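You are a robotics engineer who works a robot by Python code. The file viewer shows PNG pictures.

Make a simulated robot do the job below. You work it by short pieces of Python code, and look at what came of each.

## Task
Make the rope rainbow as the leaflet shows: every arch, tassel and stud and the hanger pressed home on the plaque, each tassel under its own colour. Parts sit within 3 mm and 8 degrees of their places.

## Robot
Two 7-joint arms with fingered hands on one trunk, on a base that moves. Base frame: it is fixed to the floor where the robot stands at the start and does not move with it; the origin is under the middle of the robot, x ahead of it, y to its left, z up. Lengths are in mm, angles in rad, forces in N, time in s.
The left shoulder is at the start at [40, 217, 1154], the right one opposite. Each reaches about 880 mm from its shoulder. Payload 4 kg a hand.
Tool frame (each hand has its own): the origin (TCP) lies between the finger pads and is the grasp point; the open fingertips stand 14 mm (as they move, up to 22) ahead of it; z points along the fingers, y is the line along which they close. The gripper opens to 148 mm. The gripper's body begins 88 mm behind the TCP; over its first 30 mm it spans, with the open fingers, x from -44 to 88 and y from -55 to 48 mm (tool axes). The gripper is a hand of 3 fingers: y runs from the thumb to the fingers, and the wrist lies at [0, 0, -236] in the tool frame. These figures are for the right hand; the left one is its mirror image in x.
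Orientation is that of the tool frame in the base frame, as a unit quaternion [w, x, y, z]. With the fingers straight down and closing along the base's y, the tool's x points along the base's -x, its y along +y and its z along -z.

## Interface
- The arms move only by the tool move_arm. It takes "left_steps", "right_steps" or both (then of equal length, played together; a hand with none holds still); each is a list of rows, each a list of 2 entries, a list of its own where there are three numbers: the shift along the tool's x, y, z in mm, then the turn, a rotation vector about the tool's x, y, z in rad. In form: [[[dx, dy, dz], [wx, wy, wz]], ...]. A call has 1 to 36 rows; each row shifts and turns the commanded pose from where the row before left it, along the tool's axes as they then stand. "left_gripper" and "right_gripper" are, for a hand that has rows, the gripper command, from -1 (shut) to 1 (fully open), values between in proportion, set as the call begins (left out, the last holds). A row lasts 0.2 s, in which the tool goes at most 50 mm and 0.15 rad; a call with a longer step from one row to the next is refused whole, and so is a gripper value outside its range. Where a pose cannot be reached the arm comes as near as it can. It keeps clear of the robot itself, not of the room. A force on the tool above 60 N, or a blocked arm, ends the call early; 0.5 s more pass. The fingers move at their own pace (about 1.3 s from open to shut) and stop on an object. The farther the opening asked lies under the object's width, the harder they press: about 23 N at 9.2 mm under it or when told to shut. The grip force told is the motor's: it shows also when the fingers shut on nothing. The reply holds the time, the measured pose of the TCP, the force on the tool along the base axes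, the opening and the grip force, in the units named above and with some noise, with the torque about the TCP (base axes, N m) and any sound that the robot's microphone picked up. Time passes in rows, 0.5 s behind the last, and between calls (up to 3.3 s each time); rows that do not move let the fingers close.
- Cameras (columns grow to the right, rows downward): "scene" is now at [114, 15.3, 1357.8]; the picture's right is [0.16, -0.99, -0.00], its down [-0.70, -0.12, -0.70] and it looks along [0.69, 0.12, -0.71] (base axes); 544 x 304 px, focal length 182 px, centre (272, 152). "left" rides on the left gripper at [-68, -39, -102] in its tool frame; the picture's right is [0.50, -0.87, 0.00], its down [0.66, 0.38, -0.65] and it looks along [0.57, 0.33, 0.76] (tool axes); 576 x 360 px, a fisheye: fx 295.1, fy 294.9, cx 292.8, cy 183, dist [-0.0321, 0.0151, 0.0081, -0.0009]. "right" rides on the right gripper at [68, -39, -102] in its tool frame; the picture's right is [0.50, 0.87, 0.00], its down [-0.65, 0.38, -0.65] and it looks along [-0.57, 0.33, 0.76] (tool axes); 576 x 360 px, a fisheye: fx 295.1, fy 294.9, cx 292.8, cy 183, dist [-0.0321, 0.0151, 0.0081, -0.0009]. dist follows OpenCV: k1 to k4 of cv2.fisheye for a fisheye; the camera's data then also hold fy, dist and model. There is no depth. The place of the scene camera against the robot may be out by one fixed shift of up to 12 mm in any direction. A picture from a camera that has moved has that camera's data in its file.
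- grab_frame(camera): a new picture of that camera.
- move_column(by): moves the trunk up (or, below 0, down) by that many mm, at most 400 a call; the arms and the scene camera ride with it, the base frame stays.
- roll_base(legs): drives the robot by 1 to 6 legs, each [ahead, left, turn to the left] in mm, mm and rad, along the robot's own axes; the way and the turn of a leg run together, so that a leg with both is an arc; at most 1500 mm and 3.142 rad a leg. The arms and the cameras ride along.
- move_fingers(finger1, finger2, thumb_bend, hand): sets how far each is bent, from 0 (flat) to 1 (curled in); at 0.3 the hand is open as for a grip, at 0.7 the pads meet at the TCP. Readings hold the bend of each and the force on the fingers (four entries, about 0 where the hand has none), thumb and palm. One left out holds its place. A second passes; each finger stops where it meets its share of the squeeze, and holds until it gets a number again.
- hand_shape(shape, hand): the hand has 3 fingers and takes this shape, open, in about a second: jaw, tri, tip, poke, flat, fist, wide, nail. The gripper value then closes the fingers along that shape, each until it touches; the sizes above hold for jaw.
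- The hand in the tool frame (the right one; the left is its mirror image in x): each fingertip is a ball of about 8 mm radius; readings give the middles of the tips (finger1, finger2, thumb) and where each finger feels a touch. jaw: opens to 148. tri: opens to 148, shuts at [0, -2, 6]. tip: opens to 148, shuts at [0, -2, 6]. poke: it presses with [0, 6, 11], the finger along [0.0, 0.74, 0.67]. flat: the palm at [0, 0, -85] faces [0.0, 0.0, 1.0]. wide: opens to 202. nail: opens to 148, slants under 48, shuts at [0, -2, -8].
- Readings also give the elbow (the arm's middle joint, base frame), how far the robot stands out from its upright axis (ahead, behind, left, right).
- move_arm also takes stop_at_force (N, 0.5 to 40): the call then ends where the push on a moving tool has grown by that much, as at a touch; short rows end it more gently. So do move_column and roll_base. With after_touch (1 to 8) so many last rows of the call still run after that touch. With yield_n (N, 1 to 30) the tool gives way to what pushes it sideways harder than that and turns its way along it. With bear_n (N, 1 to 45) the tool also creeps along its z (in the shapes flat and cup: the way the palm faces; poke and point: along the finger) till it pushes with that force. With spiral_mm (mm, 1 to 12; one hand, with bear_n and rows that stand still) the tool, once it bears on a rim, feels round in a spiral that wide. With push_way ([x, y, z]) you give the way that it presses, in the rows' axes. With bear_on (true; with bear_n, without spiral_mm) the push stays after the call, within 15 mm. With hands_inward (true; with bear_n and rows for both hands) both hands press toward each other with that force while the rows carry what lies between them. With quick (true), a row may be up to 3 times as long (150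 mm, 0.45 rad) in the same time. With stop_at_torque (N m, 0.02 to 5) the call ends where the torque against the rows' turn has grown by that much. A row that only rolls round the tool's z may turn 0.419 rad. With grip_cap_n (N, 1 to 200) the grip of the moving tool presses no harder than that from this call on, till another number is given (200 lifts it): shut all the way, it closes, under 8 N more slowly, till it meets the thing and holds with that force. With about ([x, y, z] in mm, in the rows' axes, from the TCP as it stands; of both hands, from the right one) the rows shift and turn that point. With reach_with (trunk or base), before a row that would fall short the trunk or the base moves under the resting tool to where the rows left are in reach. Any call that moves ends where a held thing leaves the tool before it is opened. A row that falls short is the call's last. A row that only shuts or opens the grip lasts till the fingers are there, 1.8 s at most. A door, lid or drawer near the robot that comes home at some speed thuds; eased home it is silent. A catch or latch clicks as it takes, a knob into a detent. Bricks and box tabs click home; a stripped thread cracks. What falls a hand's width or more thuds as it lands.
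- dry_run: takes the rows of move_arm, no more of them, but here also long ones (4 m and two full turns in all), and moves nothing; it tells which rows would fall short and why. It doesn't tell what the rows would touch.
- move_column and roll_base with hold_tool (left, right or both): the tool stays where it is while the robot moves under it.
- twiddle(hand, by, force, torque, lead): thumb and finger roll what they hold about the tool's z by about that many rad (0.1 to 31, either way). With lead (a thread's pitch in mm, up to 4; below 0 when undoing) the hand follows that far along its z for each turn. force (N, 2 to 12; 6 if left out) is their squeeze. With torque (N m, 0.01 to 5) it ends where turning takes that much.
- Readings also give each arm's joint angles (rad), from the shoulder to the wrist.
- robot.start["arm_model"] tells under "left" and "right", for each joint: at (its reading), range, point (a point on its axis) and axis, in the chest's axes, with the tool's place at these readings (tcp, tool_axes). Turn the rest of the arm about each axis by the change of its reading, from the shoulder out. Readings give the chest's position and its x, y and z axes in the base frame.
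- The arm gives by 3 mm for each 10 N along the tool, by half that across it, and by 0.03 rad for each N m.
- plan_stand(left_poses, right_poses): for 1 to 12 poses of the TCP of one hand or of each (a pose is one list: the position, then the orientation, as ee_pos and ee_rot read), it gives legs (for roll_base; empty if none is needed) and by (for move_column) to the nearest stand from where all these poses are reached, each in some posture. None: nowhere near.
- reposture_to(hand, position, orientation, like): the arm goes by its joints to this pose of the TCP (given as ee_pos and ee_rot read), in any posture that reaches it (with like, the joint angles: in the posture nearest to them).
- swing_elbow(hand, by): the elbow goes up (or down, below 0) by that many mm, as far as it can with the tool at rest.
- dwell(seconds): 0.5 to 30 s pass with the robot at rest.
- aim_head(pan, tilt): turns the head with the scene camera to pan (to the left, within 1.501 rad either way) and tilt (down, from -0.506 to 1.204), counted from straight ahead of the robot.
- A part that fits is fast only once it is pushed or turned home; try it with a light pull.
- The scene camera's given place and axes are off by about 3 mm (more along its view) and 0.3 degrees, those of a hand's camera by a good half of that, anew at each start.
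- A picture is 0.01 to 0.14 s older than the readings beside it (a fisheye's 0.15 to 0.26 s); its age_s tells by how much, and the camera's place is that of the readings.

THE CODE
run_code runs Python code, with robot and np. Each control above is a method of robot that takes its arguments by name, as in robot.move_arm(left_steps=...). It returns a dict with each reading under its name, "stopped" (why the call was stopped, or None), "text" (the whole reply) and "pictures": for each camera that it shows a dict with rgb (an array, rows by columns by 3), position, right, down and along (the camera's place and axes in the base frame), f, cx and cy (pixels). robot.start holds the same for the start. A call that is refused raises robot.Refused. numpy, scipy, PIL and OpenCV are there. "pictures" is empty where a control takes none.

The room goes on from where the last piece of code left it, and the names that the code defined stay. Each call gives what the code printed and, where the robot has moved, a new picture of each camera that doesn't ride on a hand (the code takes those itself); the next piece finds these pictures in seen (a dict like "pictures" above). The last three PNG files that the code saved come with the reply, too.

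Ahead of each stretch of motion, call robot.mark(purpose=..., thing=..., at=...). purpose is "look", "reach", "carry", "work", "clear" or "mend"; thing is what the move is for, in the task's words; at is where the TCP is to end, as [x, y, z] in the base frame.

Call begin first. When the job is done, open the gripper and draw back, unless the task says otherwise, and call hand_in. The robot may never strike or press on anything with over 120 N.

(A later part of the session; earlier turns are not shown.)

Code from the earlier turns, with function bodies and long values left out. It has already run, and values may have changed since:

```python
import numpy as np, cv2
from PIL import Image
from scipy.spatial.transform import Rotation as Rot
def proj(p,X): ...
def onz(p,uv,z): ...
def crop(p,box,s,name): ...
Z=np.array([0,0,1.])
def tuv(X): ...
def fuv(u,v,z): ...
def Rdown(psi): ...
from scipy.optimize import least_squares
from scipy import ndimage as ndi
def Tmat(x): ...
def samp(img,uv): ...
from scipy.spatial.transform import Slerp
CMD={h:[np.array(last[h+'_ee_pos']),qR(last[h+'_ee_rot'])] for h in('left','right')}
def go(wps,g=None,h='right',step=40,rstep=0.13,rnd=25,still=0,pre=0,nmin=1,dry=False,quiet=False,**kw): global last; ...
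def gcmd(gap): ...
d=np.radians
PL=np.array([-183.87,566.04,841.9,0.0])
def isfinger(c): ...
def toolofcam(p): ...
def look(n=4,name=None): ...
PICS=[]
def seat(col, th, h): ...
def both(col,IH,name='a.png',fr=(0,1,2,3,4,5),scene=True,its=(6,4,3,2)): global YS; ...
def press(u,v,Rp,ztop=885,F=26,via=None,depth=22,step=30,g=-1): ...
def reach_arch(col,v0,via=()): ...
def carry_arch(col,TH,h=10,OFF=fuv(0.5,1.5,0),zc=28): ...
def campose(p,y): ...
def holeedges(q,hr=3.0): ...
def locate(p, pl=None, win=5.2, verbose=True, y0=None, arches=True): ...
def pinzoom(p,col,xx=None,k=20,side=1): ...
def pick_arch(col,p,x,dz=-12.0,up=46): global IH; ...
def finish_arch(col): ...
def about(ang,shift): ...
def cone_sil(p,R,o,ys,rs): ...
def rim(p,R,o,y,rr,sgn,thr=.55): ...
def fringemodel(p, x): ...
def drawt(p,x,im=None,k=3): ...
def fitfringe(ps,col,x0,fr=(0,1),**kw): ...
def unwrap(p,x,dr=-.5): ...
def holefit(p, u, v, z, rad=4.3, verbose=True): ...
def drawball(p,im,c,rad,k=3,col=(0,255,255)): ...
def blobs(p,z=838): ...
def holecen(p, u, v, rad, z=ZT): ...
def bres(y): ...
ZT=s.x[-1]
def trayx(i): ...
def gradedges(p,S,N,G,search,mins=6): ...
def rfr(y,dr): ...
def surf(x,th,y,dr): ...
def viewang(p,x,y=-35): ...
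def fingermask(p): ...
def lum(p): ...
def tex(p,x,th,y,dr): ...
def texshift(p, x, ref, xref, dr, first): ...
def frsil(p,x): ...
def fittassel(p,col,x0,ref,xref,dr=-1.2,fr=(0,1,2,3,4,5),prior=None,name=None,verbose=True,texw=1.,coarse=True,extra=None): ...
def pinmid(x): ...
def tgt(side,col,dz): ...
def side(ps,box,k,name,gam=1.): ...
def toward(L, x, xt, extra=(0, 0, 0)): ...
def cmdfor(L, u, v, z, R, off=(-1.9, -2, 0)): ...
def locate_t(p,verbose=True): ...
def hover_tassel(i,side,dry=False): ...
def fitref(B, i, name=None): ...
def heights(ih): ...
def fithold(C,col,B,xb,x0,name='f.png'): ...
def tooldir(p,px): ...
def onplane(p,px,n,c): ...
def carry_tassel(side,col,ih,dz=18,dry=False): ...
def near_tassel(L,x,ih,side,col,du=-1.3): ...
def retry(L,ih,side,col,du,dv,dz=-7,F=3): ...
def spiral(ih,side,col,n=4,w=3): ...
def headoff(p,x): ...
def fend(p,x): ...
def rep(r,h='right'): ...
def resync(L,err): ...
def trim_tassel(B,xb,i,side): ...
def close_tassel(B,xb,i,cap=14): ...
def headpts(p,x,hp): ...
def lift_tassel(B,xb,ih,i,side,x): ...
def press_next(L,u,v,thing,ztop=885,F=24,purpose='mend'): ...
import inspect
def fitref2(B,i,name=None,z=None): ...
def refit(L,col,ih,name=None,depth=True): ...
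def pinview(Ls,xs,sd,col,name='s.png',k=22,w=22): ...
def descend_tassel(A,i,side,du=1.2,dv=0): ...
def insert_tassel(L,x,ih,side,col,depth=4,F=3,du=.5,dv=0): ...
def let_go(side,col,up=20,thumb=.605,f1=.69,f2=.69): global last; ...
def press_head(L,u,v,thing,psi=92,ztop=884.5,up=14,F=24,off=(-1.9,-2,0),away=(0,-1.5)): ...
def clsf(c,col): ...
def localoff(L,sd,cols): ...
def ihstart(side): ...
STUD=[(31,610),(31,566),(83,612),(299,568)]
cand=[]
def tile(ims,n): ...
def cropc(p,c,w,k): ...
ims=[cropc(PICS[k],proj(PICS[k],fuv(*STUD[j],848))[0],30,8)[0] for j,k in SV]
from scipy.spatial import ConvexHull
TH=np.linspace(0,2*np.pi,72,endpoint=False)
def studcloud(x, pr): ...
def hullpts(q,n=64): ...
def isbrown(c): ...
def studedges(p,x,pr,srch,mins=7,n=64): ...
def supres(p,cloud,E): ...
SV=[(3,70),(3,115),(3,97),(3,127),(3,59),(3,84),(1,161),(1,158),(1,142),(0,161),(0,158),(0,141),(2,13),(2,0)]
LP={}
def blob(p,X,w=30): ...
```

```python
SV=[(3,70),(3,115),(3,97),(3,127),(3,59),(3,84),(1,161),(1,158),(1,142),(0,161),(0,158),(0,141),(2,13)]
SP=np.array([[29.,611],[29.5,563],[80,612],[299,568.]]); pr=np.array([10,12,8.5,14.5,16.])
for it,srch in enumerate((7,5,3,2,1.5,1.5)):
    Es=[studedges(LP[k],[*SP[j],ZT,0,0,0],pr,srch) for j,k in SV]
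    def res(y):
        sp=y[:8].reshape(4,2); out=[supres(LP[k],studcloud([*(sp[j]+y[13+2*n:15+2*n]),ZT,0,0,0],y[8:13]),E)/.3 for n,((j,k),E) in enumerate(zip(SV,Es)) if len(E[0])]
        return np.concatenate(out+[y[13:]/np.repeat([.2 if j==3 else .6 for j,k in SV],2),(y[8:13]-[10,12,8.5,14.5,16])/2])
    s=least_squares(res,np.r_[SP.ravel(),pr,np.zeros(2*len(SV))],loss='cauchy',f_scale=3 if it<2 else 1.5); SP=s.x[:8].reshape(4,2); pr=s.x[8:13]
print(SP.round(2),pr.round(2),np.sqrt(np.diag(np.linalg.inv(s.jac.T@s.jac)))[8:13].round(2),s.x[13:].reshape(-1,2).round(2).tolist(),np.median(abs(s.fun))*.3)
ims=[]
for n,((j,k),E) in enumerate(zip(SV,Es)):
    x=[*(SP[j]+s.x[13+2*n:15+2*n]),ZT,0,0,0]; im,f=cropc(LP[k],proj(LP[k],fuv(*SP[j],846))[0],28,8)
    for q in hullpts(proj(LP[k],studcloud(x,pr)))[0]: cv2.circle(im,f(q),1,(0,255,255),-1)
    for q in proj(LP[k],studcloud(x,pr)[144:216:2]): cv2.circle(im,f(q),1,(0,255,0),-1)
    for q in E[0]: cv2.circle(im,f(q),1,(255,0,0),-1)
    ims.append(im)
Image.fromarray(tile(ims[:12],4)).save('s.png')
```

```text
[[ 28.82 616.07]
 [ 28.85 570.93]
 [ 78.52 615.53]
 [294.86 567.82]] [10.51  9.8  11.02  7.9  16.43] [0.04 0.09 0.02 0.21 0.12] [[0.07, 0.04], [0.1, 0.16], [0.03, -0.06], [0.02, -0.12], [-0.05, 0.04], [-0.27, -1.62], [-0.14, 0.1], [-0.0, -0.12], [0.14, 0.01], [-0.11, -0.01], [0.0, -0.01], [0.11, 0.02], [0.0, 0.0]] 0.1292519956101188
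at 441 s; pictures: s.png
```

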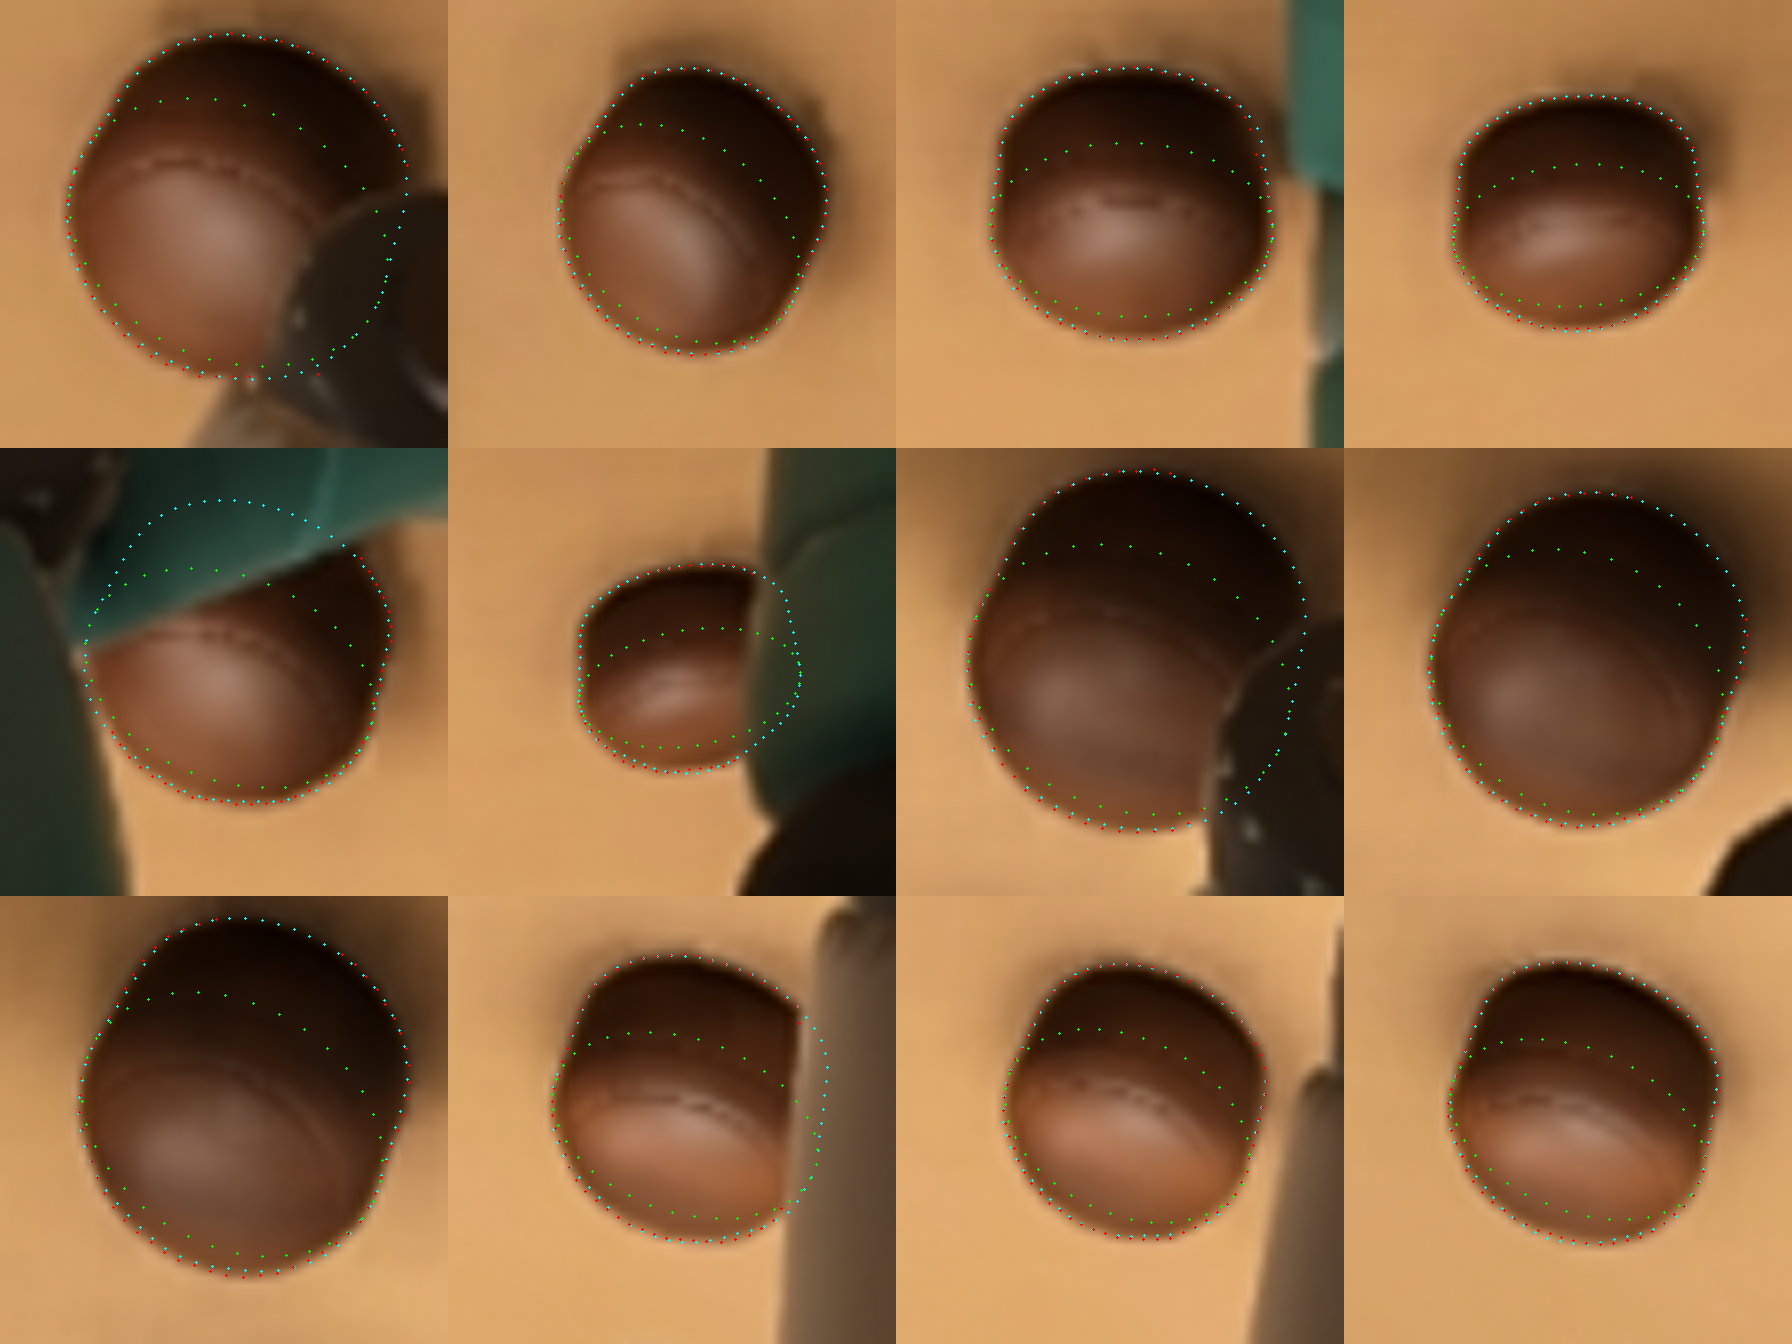

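```python
def studcloud(x,pr):
    R,o=Tmat(x); rb,Rr,h1,r2,h2,h4=pr
    rings=[(rb,0),(Rr,1.0),(Rr,h1),(r2,h2)]+[(r2*f,h2+(h4-h2)*(1-f*f)) for f in (.8,.55,.3)]
    P=np.concatenate([np.c_[r*np.cos(TH),r*np.sin(TH),np.full(72,z)] for r,z in rings]+[[[0,0,h4]]])
    return o+P@R.T
def ringpts(x,r,h,th): R,o=Tmat(x); return o+np.c_[r*np.cos(th),r*np.sin(th),np.full(len(th),h)]@R.T
def nearaz(p,x): R,o=Tmat(x); v=R.T@(p['position']-o); return np.arctan2(v[1],v[0])
# unwrap: image intensity against (angle, height) at fixed radius
ims=[]
for (j,k) in [(3,70),(3,115),(3,97),(3,127),(0,161),(0,158),(1,158),(2,13)]:
    p=LP[k]; x=[*SP[j],ZT,0,0,0]; th=nearaz(p,x)+np.linspace(-1.7,1.7,110); hs=np.arange(17,7,-.05)
    im=np.array([samp(p['rgb'].astype(float),proj(p,ringpts(x,9.5,h,th)))[:,:].mean(1) for h in hs]); im=im-ndi.gaussian_filter1d(im,14,axis=0)
    im=np.clip(128+im*14,0,255).astype(np.uint8); im=cv2.resize(im,(440,400)); im=np.dstack([im]*3)
    for h in range(8,17): im[int((17-h)*40),:12]=(255,0,0)
    ims.append(im)
Image.fromarray(tile(ims,4)).save('s.png')
```

```text
at 441 s; pictures: s.png
```

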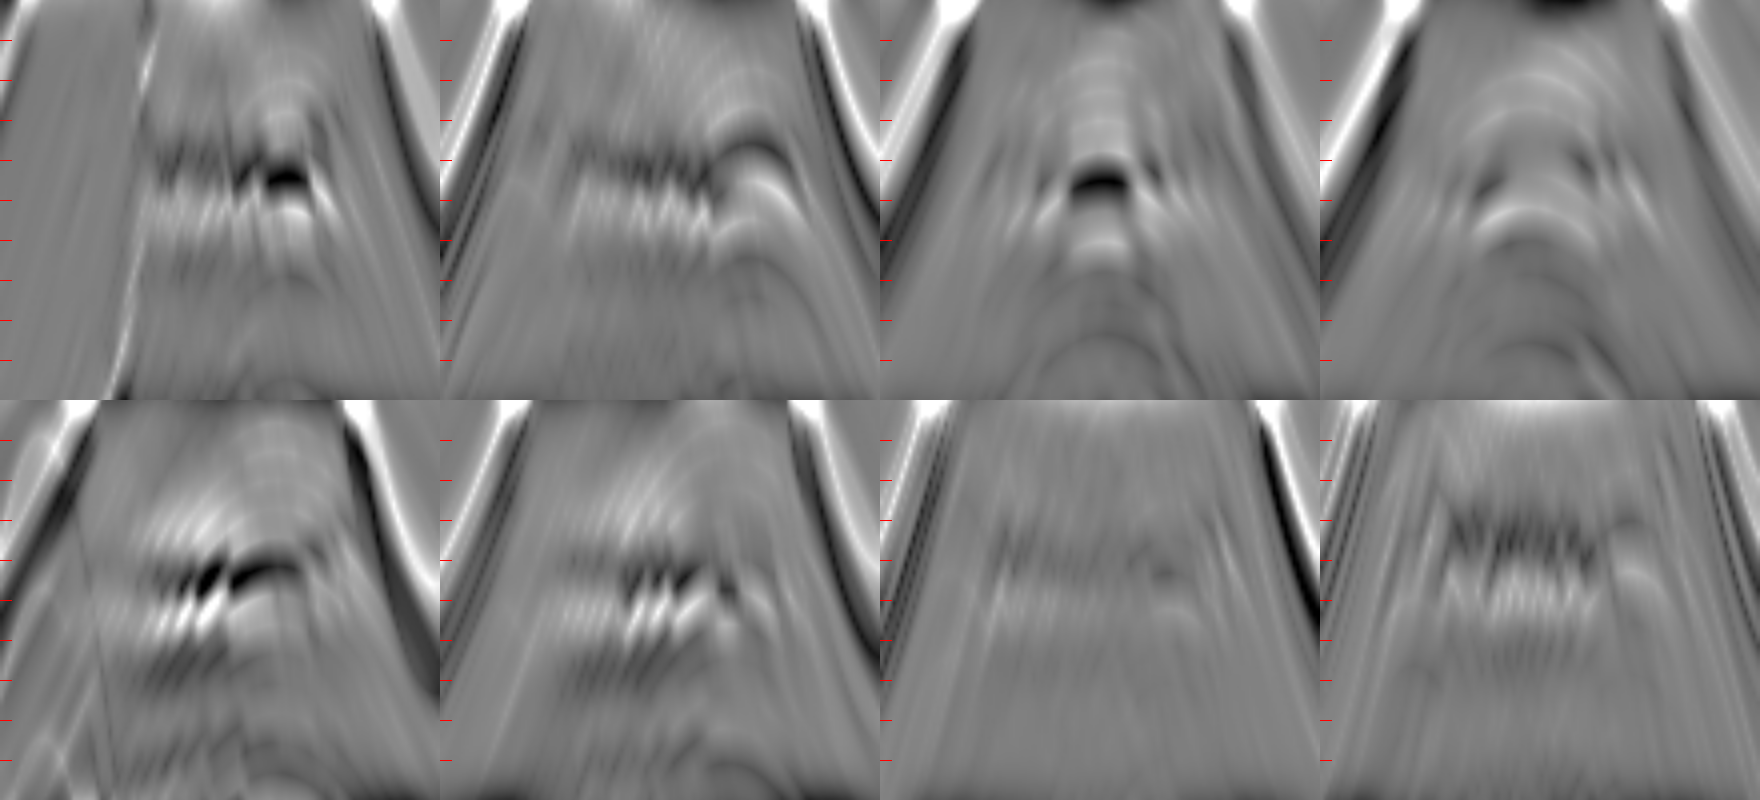

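```python
def crease(p,x,pr,srch=2.5,span=1.25,mins=1.2):
    th=nearaz(p,x)+np.linspace(-span,span,21); img=p['rgb'].astype(float); ts=np.arange(-srch-4,srch+4.01,.25); out=[]
    for t in th:
        tt=t+np.linspace(-.09,.09,7); q=proj(p,ringpts(x,pr[3],pr[4],tt)); T=q[-1]-q[0]; N=np.array([T[1],-T[0]]); N/=np.linalg.norm(N)
        if N@(q[3]-proj(p,ringpts(x,0,pr[4],np.zeros(1)))[0])<0: N=-N
        if not(8<q[3,0]<567 and 8<q[3,1]<351): continue
        prf=samp(img,(q[:,None]+ts[None,:,None]*N).reshape(-1,2)).reshape(7,len(ts),3).mean(0)
        if not isbrown(prf[8:-8]).all(): continue
        g=prf.mean(1); dg=(ndi.gaussian_filter1d(g,1.2,order=1)-ndi.gaussian_filter1d(g,6,order=1))*4; k=16+dg[16:-16].argmax()
        if k in(16,len(ts)-17) or dg[k]<mins: continue
        w=np.clip(dg[k-3:k+4],0,None); out.append((q[3]+(ts[k-3:k+4]@w/w.sum())*N,N))
    return (np.array([o[0] for o in out]).reshape(-1,2),np.array([o[1] for o in out]).reshape(-1,2))
SV=[(3,70),(3,115),(3,97),(3,127),(3,59),(1,161),(1,158),(1,142),(0,161),(0,158),(0,141),(2,13)]
pr=np.array([10.4,11,8.5,9.5,12.3,16.]); pr0=pr.copy()
for it,srch in enumerate((2,2,1.5,1.5)):
    Es=[studedges(LP[k],[*SP[j],ZT,0,0,0],pr,srch) for j,k in SV]; Cs=[crease(LP[k],[*SP[j],ZT,0,0,0],pr,2) for j,k in SV]
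    def res(y):
        sp=y[:8].reshape(4,2); out=[]
        for n,((j,k),E,C_) in enumerate(zip(SV,Es,Cs)):
            cl=studcloud([*(sp[j]+y[14+2*n:16+2*n]),ZT,0,0,0],y[8:14]); out.append(supres(LP[k],cl,E)/.25)
            if len(C_[0]): out.append(supres(LP[k],cl[216:288],C_)/.4)
        return np.concatenate(out+[y[14:]/np.repeat([.2 if j==3 else .6 for j,k in SV],2),(y[8:14]-pr0)/1.5])
    s=least_squares(res,np.r_[SP.ravel(),pr,np.zeros(2*len(SV))],loss='cauchy',f_scale=1.5); SP=s.x[:8].reshape(4,2); pr=s.x[8:14]
print(SP.round(2),pr.round(2),np.sqrt(np.diag(np.linalg.inv(s.jac.T@s.jac)))[8:14].round(2),[len(c[0]) for c in Cs],np.median(abs(s.fun))*.25)
SPR=pr.copy()
def studtip(x): R,o=Tmat(x); return o-10*R[:,2]
def fitstud(p,x0,fr=(0,1,2,4,5),prior=(20,20,1.,1,.12,.12),name=None,srchs=(4,3,2,1.5,1.5),verbose=True,axis=None):
    x=np.array(x0,float); xp=x.copy(); fr=list(fr)
    for it,sr in enumerate(srchs):
        E=studedges(p,x,SPR,sr,mins=5,n=96); C_=crease(p,x,SPR,max(sr,2)) if 4 in fr else (np.zeros((0,2)),)*2
        def res(y):
            xx=x.copy(); xx[fr]=y; cl=studcloud(xx,SPR); out=[supres(p,cl,E)/.4 if len(E[0]) else []]
            if len(C_[0]): out.append(supres(p,cl[216:288],C_)/.5)
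            R,o=Tmat(xx); R0,o0=Tmat(xp); dd=np.r_[tuv(o+8*R[:,2]-o0-8*R0[:,2]),(xx-xp)[3:]]
            return np.concatenate(out+[dd/np.array(prior)])
        s=least_squares(res,x[fr],loss='cauchy',f_scale=1.5 if it>1 else 4,x_scale=np.array([1,1,1,.05,.05,.05])[fr]); x[fr]=s.x
    C=np.zeros((6,6)); C[np.ix_(fr,fr)]=np.linalg.inv(s.jac.T@s.jac); Jp=np.stack([(tuv(studtip(x+1e-3*e_))-tuv(studtip(x)))*1e3 for e_ in np.eye(6)],1)
    if verbose: print('stud',x[:3].round(2),'tilt',np.degrees(x[4:]).round(1),'sd',np.degrees(np.sqrt(np.diag(C))[4:]).round(1),'tip',tuv(studtip(x)).round(2),'sd',np.sqrt(np.diag(Jp@C@Jp.T)).round(2),'n',len(E[0]),len(C_[0]),'med px',(np.median(abs(s.fun[:len(E[0])]))*.4).round(2))
    if name:
        cl=studcloud(x,SPR); im,f=cropc(p,proj(p,cl).mean(0),52,10); im=(255*(im/255.)**.75).astype(np.uint8)
        for q in hullpts(proj(p,cl),96)[0]: cv2.circle(im,f(q),1,(0,255,255),-1)
        for q in proj(p,cl[216:288:2]): cv2.circle(im,f(q),1,(0,255,0),-1)
        for q in np.r_[E[0],C_[0]]: cv2.circle(im,f(q),2,(255,0,0),-1)
        Image.fromarray(im).save(name)
    return x
for j,k in SV[:9]: fitstud(LP[k],[*SP[j],ZT,0,0,0])
```

```text
[[ 28.79 615.93]
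 [ 28.81 570.77]
 [ 78.51 615.51]
 [295.07 567.85]] [10.38 10.85  8.86  8.92 11.86 14.93] [0.05 0.02 0.09 0.01 0.05 2.09] [18, 20, 18, 17, 12, 21, 19, 21, 19, 18, 20, 20] 0.07143818915761813
stud [295.22 567.84 838.8 ] tilt [-0.3  0. ] sd [0.6 0.5] tip [295.22 567.79 828.8 ] sd [0.36 0.17 0.35] n 70 18 med px 0.08
stud [295.18 567.95 838.67] tilt [ 0.4 -0.3] sd [0.5 0.6] tip [295.24 568.01 828.67] sd [0.45 0.2  0.35] n 96 20 med px 0.07
stud [294.32 567.48 838.04] tilt [-0.3  0.5] sd [0.6 0.6] tip [294.23 567.42 828.04] sd [0.48 0.26 0.33] n 94 18 med px 0.08
stud [294.75 567.61 838.42] tilt [ 0.3 -0. ] sd [0.6 0.6] tip [294.76 567.67 828.42] sd [0.45 0.44 0.37] n 96 17 med px 0.06
stud [295.63 567.97 839.1 ] tilt [0.4 0. ] sd [0.8 0.6] tip [295.63 568.04 829.1 ] sd [0.91 0.27 0.71] n 50 11 med px 0.07
stud [ 28.64 570.87 838.58] tilt [-0.   0.7] sd [0.5 0.6] tip [ 28.53 570.87 828.58] sd [0.21 0.48 0.41] n 58 21 med px 0.07
stud [ 28.79 570.61 838.76] tilt [0.1 0.1] sd [0.5 0.5] tip [ 28.77 570.63 828.76] sd [0.15 0.33 0.31] n 81 19 med px 0.08
stud [ 28.79 570.4  839.02] tilt [-0.1 -0.1] sd [0.4 0.4] tip [ 28.82 570.38 829.02] sd [0.18 0.3  0.25] n 87 21 med px 0.07
stud [ 28.8  616.41 838.27] tilt [ 0.1 -0.7] sd [0.5 0.7] tip [ 28.93 616.44 828.28] sd [0.22 0.62 0.39] n 74 18 med px 0.07
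at 441 s; pictures: none, as the robot has not moved
```

```python
SH={'L1':(-134,135,96),'L2':(-108,170,120),'R1':(134,135,143.6),'R2':(108,170,120)}
IHS=np.array([-1.9,1.2,20.0])
def shole(k): return fuv(PL[0]+SH[k][0],PL[1]+SH[k][1],PL[2])
def sx(j): return np.array([*SP[j],ZT,0,0,0.])
def hover_stud(j,psi,via=(),dry=False,up=22):
    R=Rdown(d(psi)); P=fuv(*SP[j],ZT)-R@IHS; c,Rc=CMD['right']; sl=Slerp([0,1],Rot.from_matrix([Rc,R]))
    W=[(c+Z*up,Rc)]+[(fuv(*v[:3]),sl(v[3]).as_matrix()) for v in via]+[(P+Z*32,R),(P+Z*19,R)]
    if dry: return go(W,dry=True)
    robot.mark(purpose='reach',thing='stud',at=P.tolist())
    return go(W,g=gcmd(34),step=42,rnd=22,still=2)
def studih(L,x):
    tp,Rt=toolofcam(L); R,o=Tmat(x); return Rt.T@(o-tp),Rt.T@R[:,2]
def studx(L,ih):
    tp,Rt=toolofcam(L); o=tuv(tp+Rt@ih[0]); a=tuv(Rt@ih[1]); return np.r_[o,0,-np.arctan2(a[1],a[2]),np.arcsin(a[0])]
def minrot(a,b):
    v=np.cross(a,b); s=np.linalg.norm(v); return Rot.from_rotvec(v/max(s,1e-9)*np.arctan2(s,a@b)).as_matrix()
def studtool(ih,k,dz):
    R=Rdown(d(SH[k][2])); R=minrot(R@ih[1],Z)@R; return shole(k)+Z*dz-R@ih[0],R
xx=np.array([0,0,0,0,.1,.05]); a=tuv(Tmat(xx)[0][:,2]); print(-np.arctan2(a[1],a[2]),np.arcsin(a[0]))
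hover_stud(1,120,via=[(-150,560,905,.45)],dry=True)
ih0=(IHS,np.array([0,0,-1.]))
for k in ('L1','L2'):
    P,R=studtool(ih0,k,0); go([(CMD['right'][0]+Z*25,CMD['right'][1]),(P+Z*30,R),(P-Z*3,R)],dry=True)
```

```text
0.09999999999999998 0.05
11 every row is in reach
right fingertips at the last pose, as now bent (base frame): [[547.0, 139.0, 872.0], [553.0, 147.0, 872.0], [557.0, 137.0, 872.0]]
7 every row is in reach
right fingertips at the last pose, as now bent (base frame): [[564.0, 511.0, 853.0], [573.0, 515.0, 853.0], [572.0, 505.0, 853.0]]
8 every row is in reach
right fingertips at the last pose, as now bent (base frame): [[607.0, 495.0, 853.0], [613.0, 502.0, 853.0], [617.0, 493.0, 853.0]]
at 441 s; pictures: scene
```

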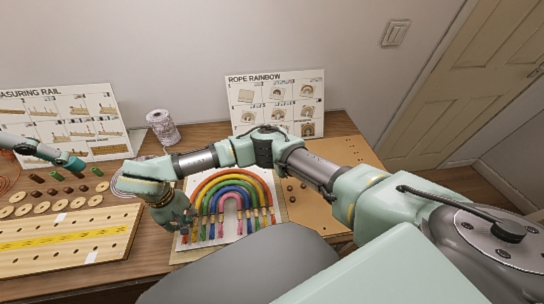

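```python
r=hover_stud(1,120,via=[(-150,560,905,.45)])
A=look(6,'a.png'); A=locate(A); xs=fitstud(A,sx(1),fr=(0,1,2),name='f.png'); print(xs[:3]-sx(1)[:3])
```

```text
t=444.8 stop= uvz=[ 32.2 568.3 878.7] psi=119.8 zax=[-0.006 -0.005 -1.   ] F=[-0.3  0.8 -0.6] gap=33.1 grip=0.0 ff=[0.0, 0.0, 0.1, 0.0, 0.0, 0.0] tips=[[20.7, 12.5, 5.7], [-21.1, 12.5, 5.4], [-0.6, -25.6, 6.3]]  []
cam-tool [ 32.9 567.6 877.5] -meas [ 0.7 -0.6 -1.2] -cmd [ 2.1 -2.1 -0.2] rot-cmd [-0.0014  0.0048 -0.0035]
locate holes 2 arch pts [80, 110, 97, 31, 122] shift [1.39 1.49 0.28] rot [-0.0005  0.0021 -0.0004] sd [0.47 0.4  0.53] med px 0.15
stud [ 27.78 570.69 837.54] tilt [0. 0.] sd [0. 0.] tip [ 27.78 570.69 827.54] sd [0.22 0.12 0.36] n 78 0 med px 0.13
[-1.03196135 -0.08040188 -1.08725712]
at 445 s; pictures: scene, a.png, f.png
```

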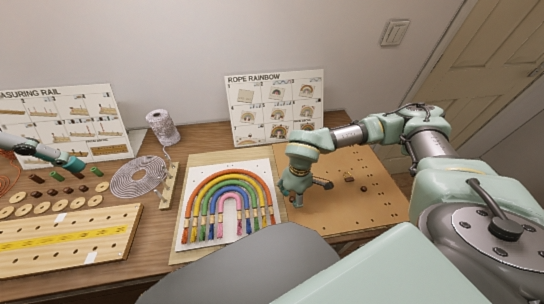

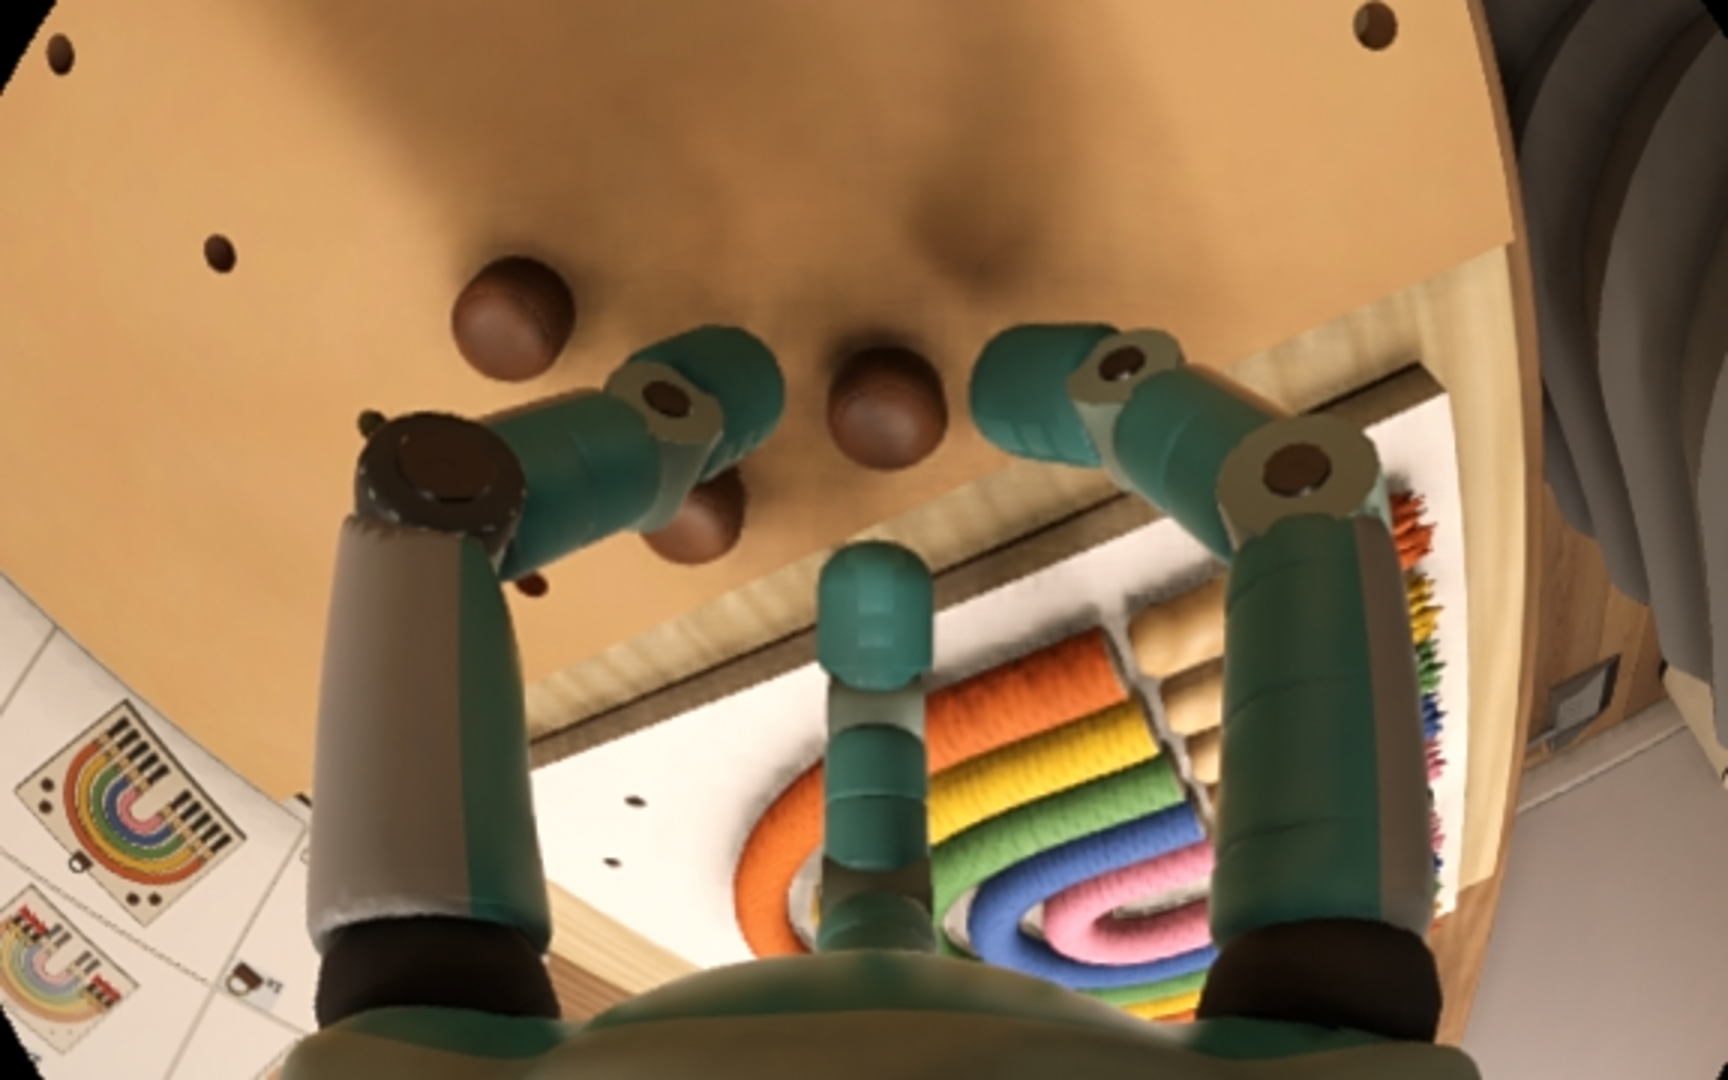

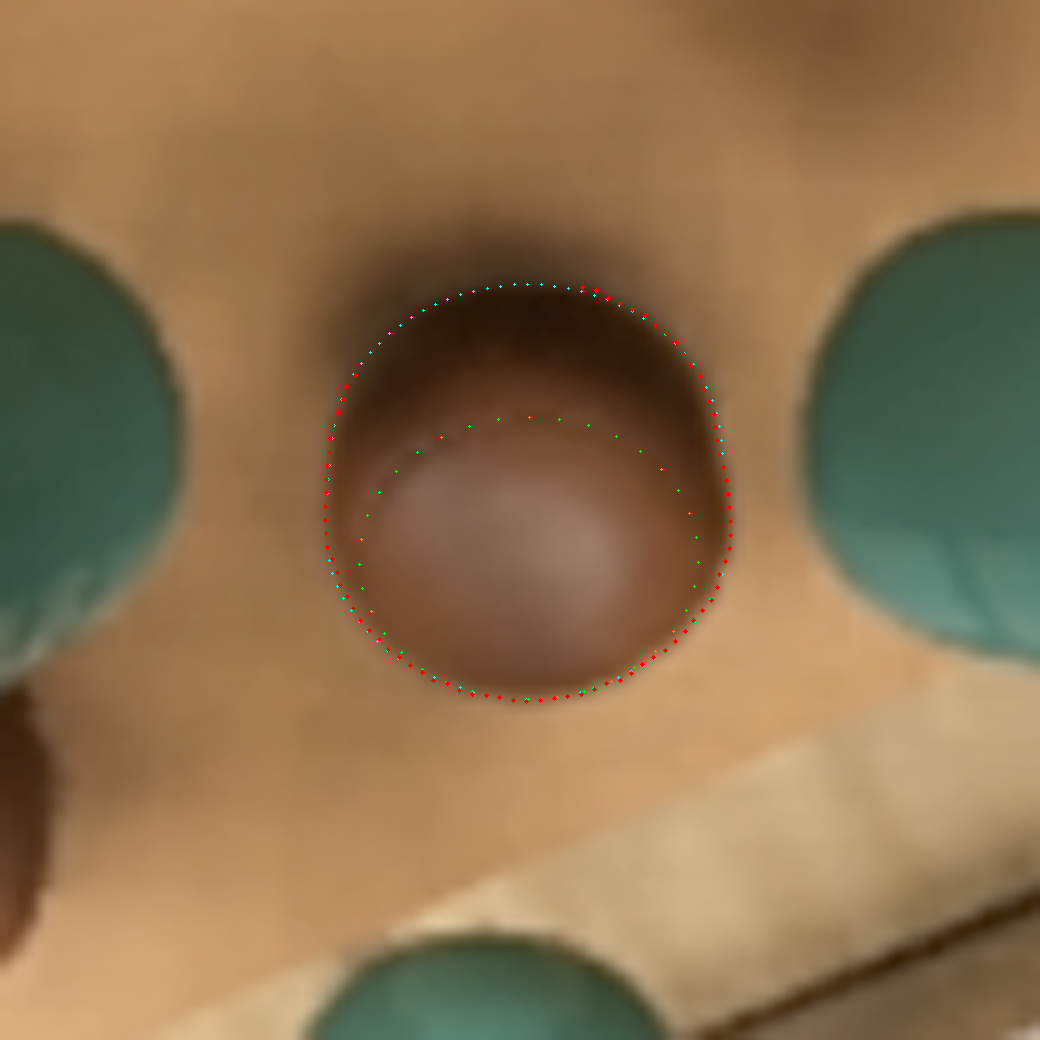

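```python
A=locate_t(PICS[-1]); xs=fitstud(A,sx(1),fr=(0,1,2)); xs=fitstud(A,sx(1),fr=(0,1))
def descend_stud(A,xs,psi,du=0,dv=0,dz=0):
    R=Rdown(d(psi)); P=fuv(*xs[:3])-R@IHS; tp,Rt=toolofcam(A); c,Rc=A['cmd']; Pc=c+(P-tp)+fuv(du,dv,dz); Rn=R@Rt.T@Rc
    r=go([(Pc+Z*11,Rn),(Pc,Rn)],step=5,rnd=4,stop_at_force=4,still=2)
    if r['stopped']: CMD['right'][1]=Rn
    B=locate_t(look(8)); xb=fitstud(B,xs,fr=(0,1,2),prior=(20,20,.4,1,1,1),name='f.png'); print('in hand',studih(B,xb)[0].round(2),'want',IHS); return B,xb
B,xb=descend_stud(A,xs,120,du=-.3,dv=0,dz=-.3)
```

```text
tray holes 2 shift [-0.49 -1.79  1.29] sd [0.48 0.41 0.49] rms px 0.05
stud [ 33.76 565.32 848.72] tilt [0. 0.] sd [0. 0.] tip [ 33.76 565.32 838.72] sd [0.39 0.27 0.76] n 38 0 med px 0.59
stud [ 29.38 568.95 838.63] tilt [0. 0.] sd [0. 0.] tip [ 29.38 568.95 828.63] sd [0.12 0.08 0.  ] n 34 0 med px 0.47
t=446.8 stop=stopped in row 8 (right hand): the force on the tool changed by as muc uvz=[ 30.6 569.4 857.8] psi=120.3 zax=[ 0.007 -0.007 -1.   ] F=[0.9 0.3 1.4] gap=33.2 grip=0.0 ff=[0.0, 0.3, 0.0, 0.0, 0.7, 0.0] tips=[[20.7, 12.5, 5.7], [-21.1, 12.5, 5.4], [-0.6, -25.6, 6.3]]  []
cam-tool [ 30.7 570.2 858.9] -meas [0.2 0.7 1.1] -cmd [0.2 0.7 1.1] rot-cmd [-0.0065 -0.0007 -0.0006]
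tray holes 2 shift [-1.72 -2.17  0.01] sd [0.44 0.39 0.43] rms px 0.06
stud [ 29.15 567.01 838.61] tilt [0. 0.] sd [0. 0.] tip [ 29.15 567.01 828.61] sd [0.19 0.15 0.37] n 33 0 med px 0.45
in hand [ 0.84  0.34 20.36] want [-1.9  1.2 20. ]
at 447 s; pictures: scene, f.png
```

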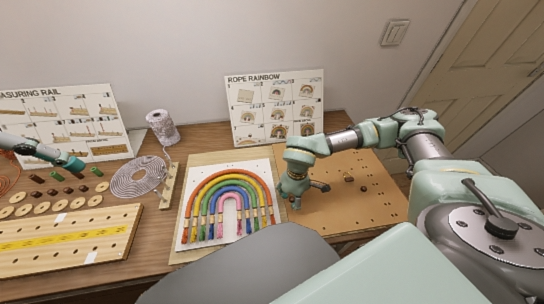

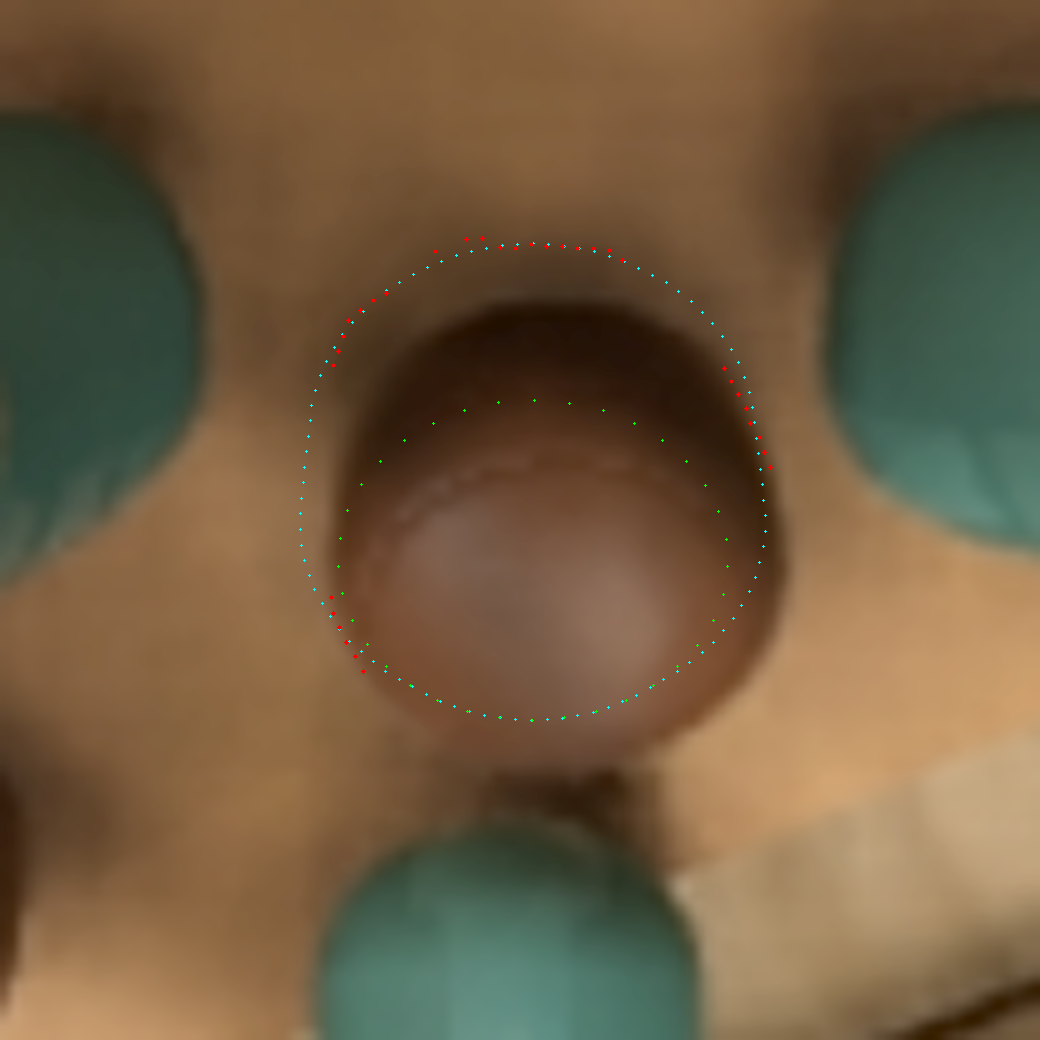

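```python
def coarsestud(p,x0,w=6,st=.5):
    g=np.log(ndi.gaussian_filter(p['rgb'].astype(float).mean(2),.8)+15); S,N=hullpts(proj(p,studcloud(x0,SPR)),64); o=Tmat(x0)[1]+Z*6; c=proj(p,o[None])[0]; best=(-9,None)
    for du in np.arange(-w,w+.01,st):
        for dv in np.arange(-w,w+.01,st):
            Q=S+proj(p,(o+fuv(du,dv,0))[None])[0]-c; f=lambda q:ndi.map_coordinates(g,q.T[::-1],order=1,mode='nearest')
            sc=np.clip(f(Q+1.5*N)-f(Q-1.5*N),-.1,.4).mean()
            if sc>best[0]: best=(sc,(du,dv))
    x=np.array(x0,float); x[:2]+=best[1]; return x
B=locate(PICS[-1]); x=coarsestud(B,sx(1)); xb=fitstud(B,x,fr=(0,1,2),prior=(20,20,1,1,1,1),name='f.png'); print('in hand',studih(B,xb)[0].round(2),'want',IHS)
fitstud(B,xb)
```

```text
locate holes 2 arch pts [44, 46, 63, 12, 79] shift [ 0.35  1.08 -0.52] rot [-0.0003  0.001   0.0003] sd [0.43 0.45 0.47] med px 0.12
stud [ 27.62 570.79 837.65] tilt [0. 0.] sd [0. 0.] tip [ 27.62 570.79 827.65] sd [0.23 0.12 0.34] n 60 0 med px 0.21
in hand [-1.48  3.12 20.77] want [-1.9  1.2 20. ]
stud [ 27.49 570.8  837.53] tilt [-0.3  0.5] sd [0.5 0.5] tip [ 27.41 570.74 827.53] sd [0.31 0.19 0.33] n 60 18 med px 0.21
at 447 s; pictures: f.png
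```

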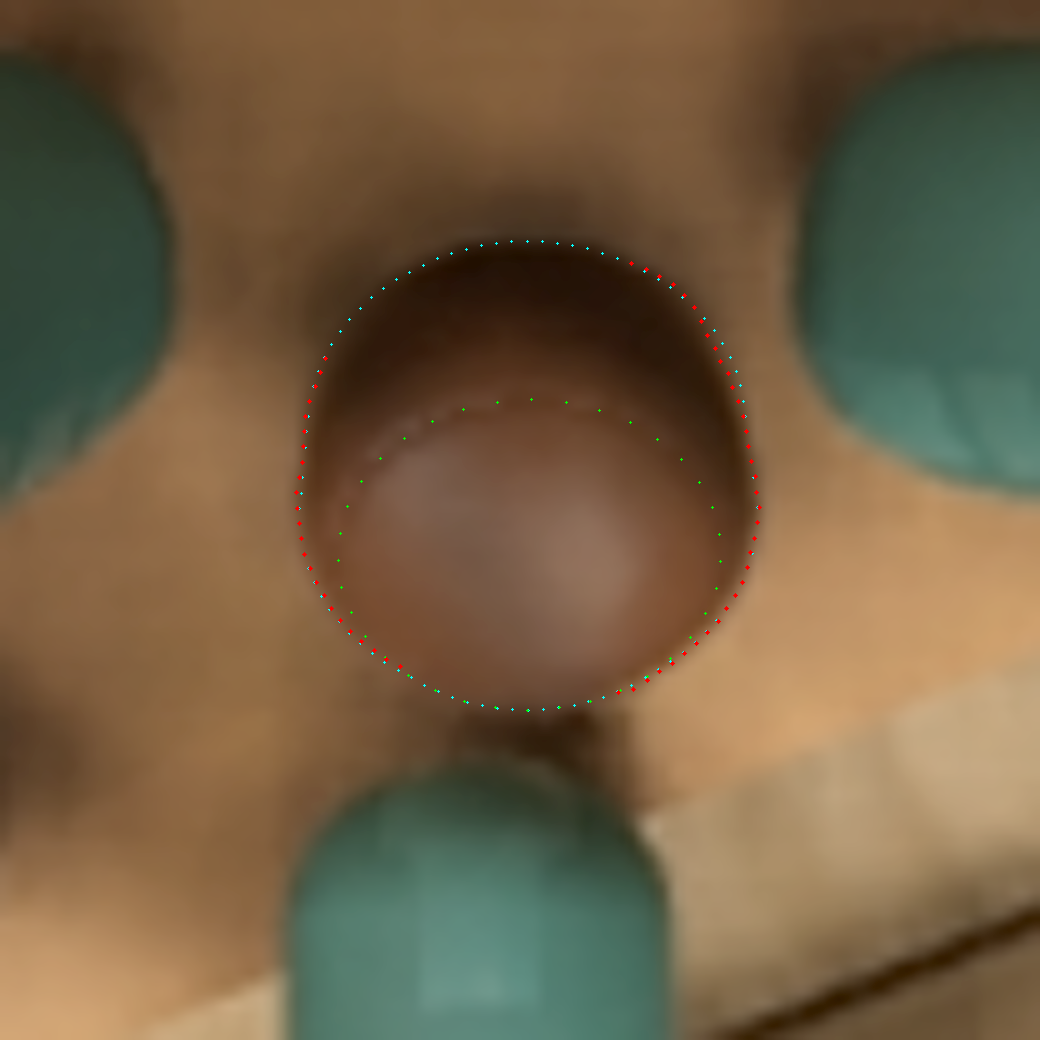

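```python
_src=inspect.getsource(studedges).replace('co.mean()<45','co.mean()<28').replace('or dg[k].sum()<0','or (dg[k].sum()<0 and not anysign)').replace('n=64):','n=64,anysign=False):'); exec(_src)
c,Rc=CMD['right']; Rt=toolofcam(B)[1]
r=go([(c+Rt@np.array([.9,1.7,-.4]),Rc)],step=3,stop_at_force=4,still=1,quiet=True)
if r['stopped']: CMD['right'][1]=Rc; rep(r)
B=locate(look(8)); xb=fitstud(B,coarsestud(B,xb,3),fr=(0,1,2),prior=(20,20,1,1,1,1)); ih=studih(B,xb); print('in hand',ih[0].round(2))
def close_stud(ih,cap=12):
    r=go([tuple(CMD['right'])],g=-1,grip_cap_n=cap,still=4); print(r.get('right_touch'),r['right_bend'])
    C=locate(look(8)); x=fitstud(C,coarsestud(C,studx(C,ih),3),name='f.png'); ih=studih(C,x); print('in hand',ih[0].round(2),np.degrees(ih[1][:2]).round(1)); return C,x,ih
if np.linalg.norm((ih[0]-IHS)[:2])<1.6: C,xc,IH=close_stud(ih)
```

```text
cam-tool [ 29.2 567.8 858.6] -meas [-1.2  1.   0.5] -cmd [-0.4  0.   0.4] rot-cmd [-0.0043 -0.0008 -0.0007]
locate holes 2 arch pts [44, 51, 57, 17, 81] shift [1.26 1.45 0.56] rot [-0.0007  0.0019  0.0003] sd [0.49 0.49 0.55] med px 0.14
stud [ 28.03 570.3  837.79] tilt [0. 0.] sd [0. 0.] tip [ 28.03 570.3  827.79] sd [0.16 0.1  0.29] n 79 0 med px 0.19
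in hand [-2.19  1.39 21.42]
t=449.6 stop= uvz=[ 30.3 566.8 858. ] psi=120.3 zax=[ 0.007 -0.005 -1.   ] F=[ 0.3  0.1 -0.7] gap=18.7 grip=12.2 ff=[10.3, 10.8, 0.1, 0.1, 10.2, 0.0] tips=[[13.6, 8.1, 5.1], [-14.3, 9.5, 5.8], [0.3, -15.1, 4.3]]  []
[[9.0, 6.0, 6.3], [-9.8, 7.3, 6.2], [-1.1, -10.3, 5.8]] [0.66, 0.65, 0.65]
cam-tool [ 29.2 567.8 858.5] -meas [-1.2  1.   0.5] -cmd [-0.4  0.   0.3] rot-cmd [-0.0048 -0.0007 -0.0007]
locate holes 2 arch pts [44, 43, 76, 16, 82] shift [0.81 1.26 0.06] rot [-0.0007  0.0036 -0.001 ] sd [0.5  0.49 0.64] med px 0.18
stud [ 25.6  570.58 836.61] tilt [-2.9  0.5] sd [1.2 1. ] tip [ 25.52 570.07 826.63] sd [0.84 0.6  0.89] n 22 8 med px 0.09
in hand [-3.47  2.74 22.1 ] [-2.  -1.9]
at 450 s; pictures: scene, f.png
```

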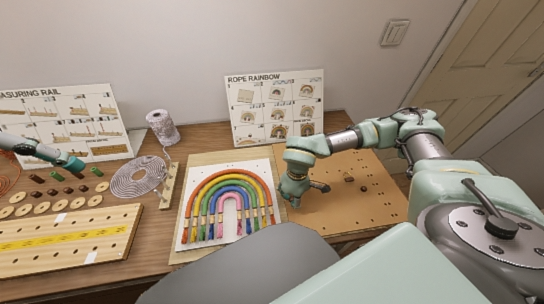

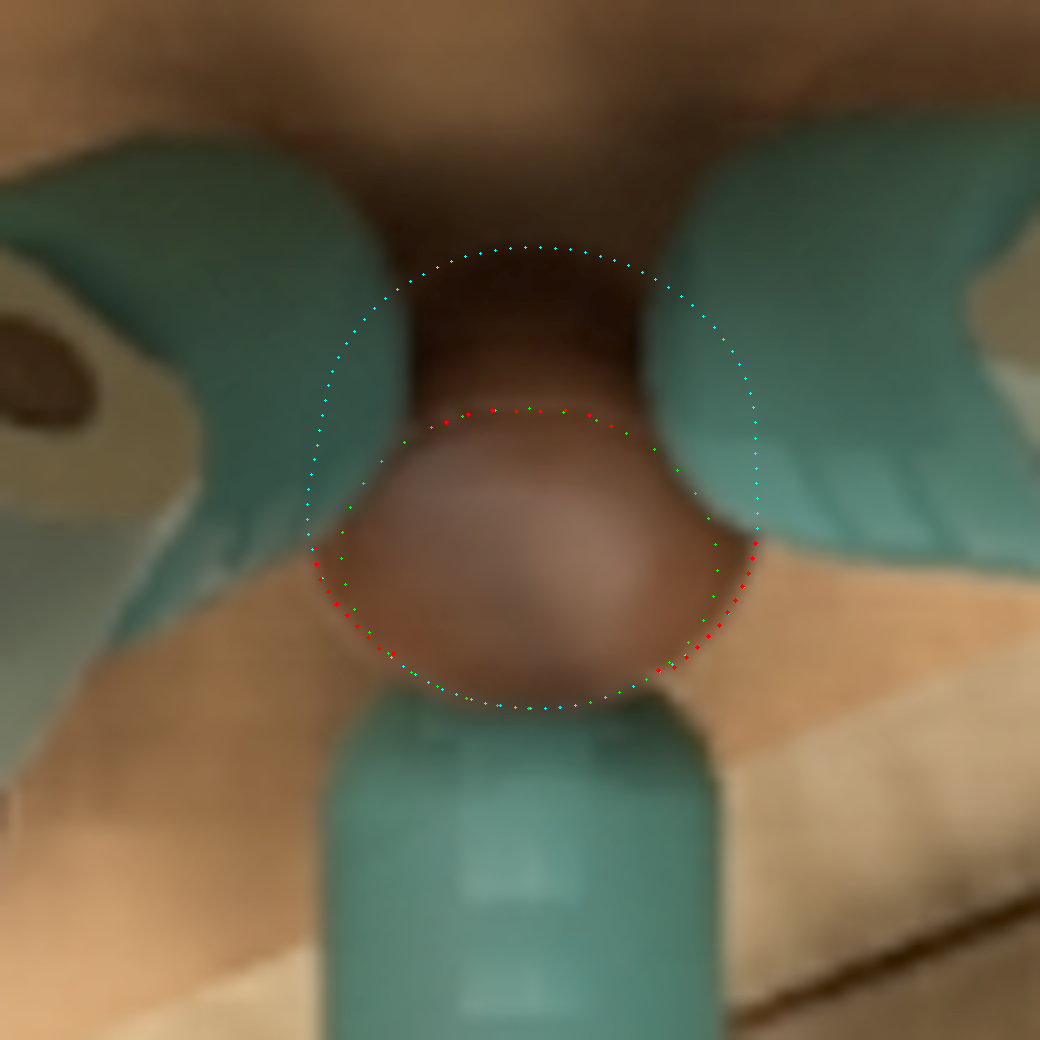

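```python
def lift_stud(ih,k):
    c,Rc=CMD['right']; robot.mark(purpose='carry',thing='stud',at=studtool(ih,k,0)[0].tolist())
    r=go([(c+Z*15,Rc)],step=5,stop_at_force=6); print(r.get('right_touch'))
    if r['stopped']: CMD['right'][1]=Rc
    return r
def carry_stud(ih,k,dz=24,via=(),dry=False):
    P,R=studtool(ih,k,dz); c,Rc=CMD['right']; sl=Slerp([0,1],Rot.from_matrix([Rc,R]))
    W=[(c+Z*25,Rc)]+[(fuv(*v[:3]),sl(v[3]).as_matrix()) for v in via]+[(P+Z*15,R),(P,R)]
    if dry: return go(W,dry=True)
    r=go(W,step=38,rnd=22,still=3)
    L=locate(look(8,'a.png')); x=fitstud(L,coarsestud(L,studx(L,ih),3),name='f.png'); ih=studih(L,x); print('in hand',ih[0].round(2),np.degrees(ih[1][:2]).round(1),'off',tuv(studtip(x)-shole(k)).round(2)); return L,x,ih
IH=(np.array([-2.5,2.2,21.]),np.array([0,0,-1.]))
r=lift_stud(IH,'L1')
D=locate(look(8)); x=fitstud(D,coarsestud(D,studx(D,IH),3),name='s.png'); IH1=studih(D,x); print('in hand',IH1[0].round(2),np.degrees(IH1[1][:2]).round(1))
carry_stud(IH,'L1',via=[(-150,640,915,.5)],dry=True)
```

```text
t=451.0 stop= uvz=[ 30.6 569.2 874.8] psi=120.3 zax=[ 0.007 -0.005 -1.   ] F=[-0.2 -0.2 -0.2] gap=18.8 grip=12.3 ff=[10.2, 11.0, 0.0, 0.0, 9.6, 0.0] tips=[[12.9, 7.8, 4.7], [-14.3, 9.5, 5.8], [0.3, -15.1, 4.3]]  []
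[[8.1, 6.4, 6.0], [-10.7, 5.9, 5.4], [-1.1, -10.0, 6.7]]
cam-tool [ 31.7 567.9 874.4] -meas [ 1.1 -1.3 -0.4] -cmd [2.1 0.2 1.2] rot-cmd [-0.007   0.0009 -0.0017]
locate holes 2 arch pts [70, 91, 88, 29, 109] shift [-0.85  1.39 -0.76] rot [0.0009 0.0011 0.0022] sd [0.57 0.45 0.51] med px 0.11
stud [ 27.34 570.74 853.  ] tilt [-1.  -0.5] sd [1.2 0.8] tip [ 27.43 570.57 843.  ] sd [0.41 0.38 0.43] n 32 8 med px 0.11
in hand [-3.03  2.12 20.72] [-0.8 -0.1]
12 every row is in reach
right fingertips at the last pose, as now bent (base frame): [[554.0, 515.0, 881.0], [579.0, 527.0, 881.0], [575.0, 499.0, 881.0]]
at 451 s; pictures: scene, s.png
```

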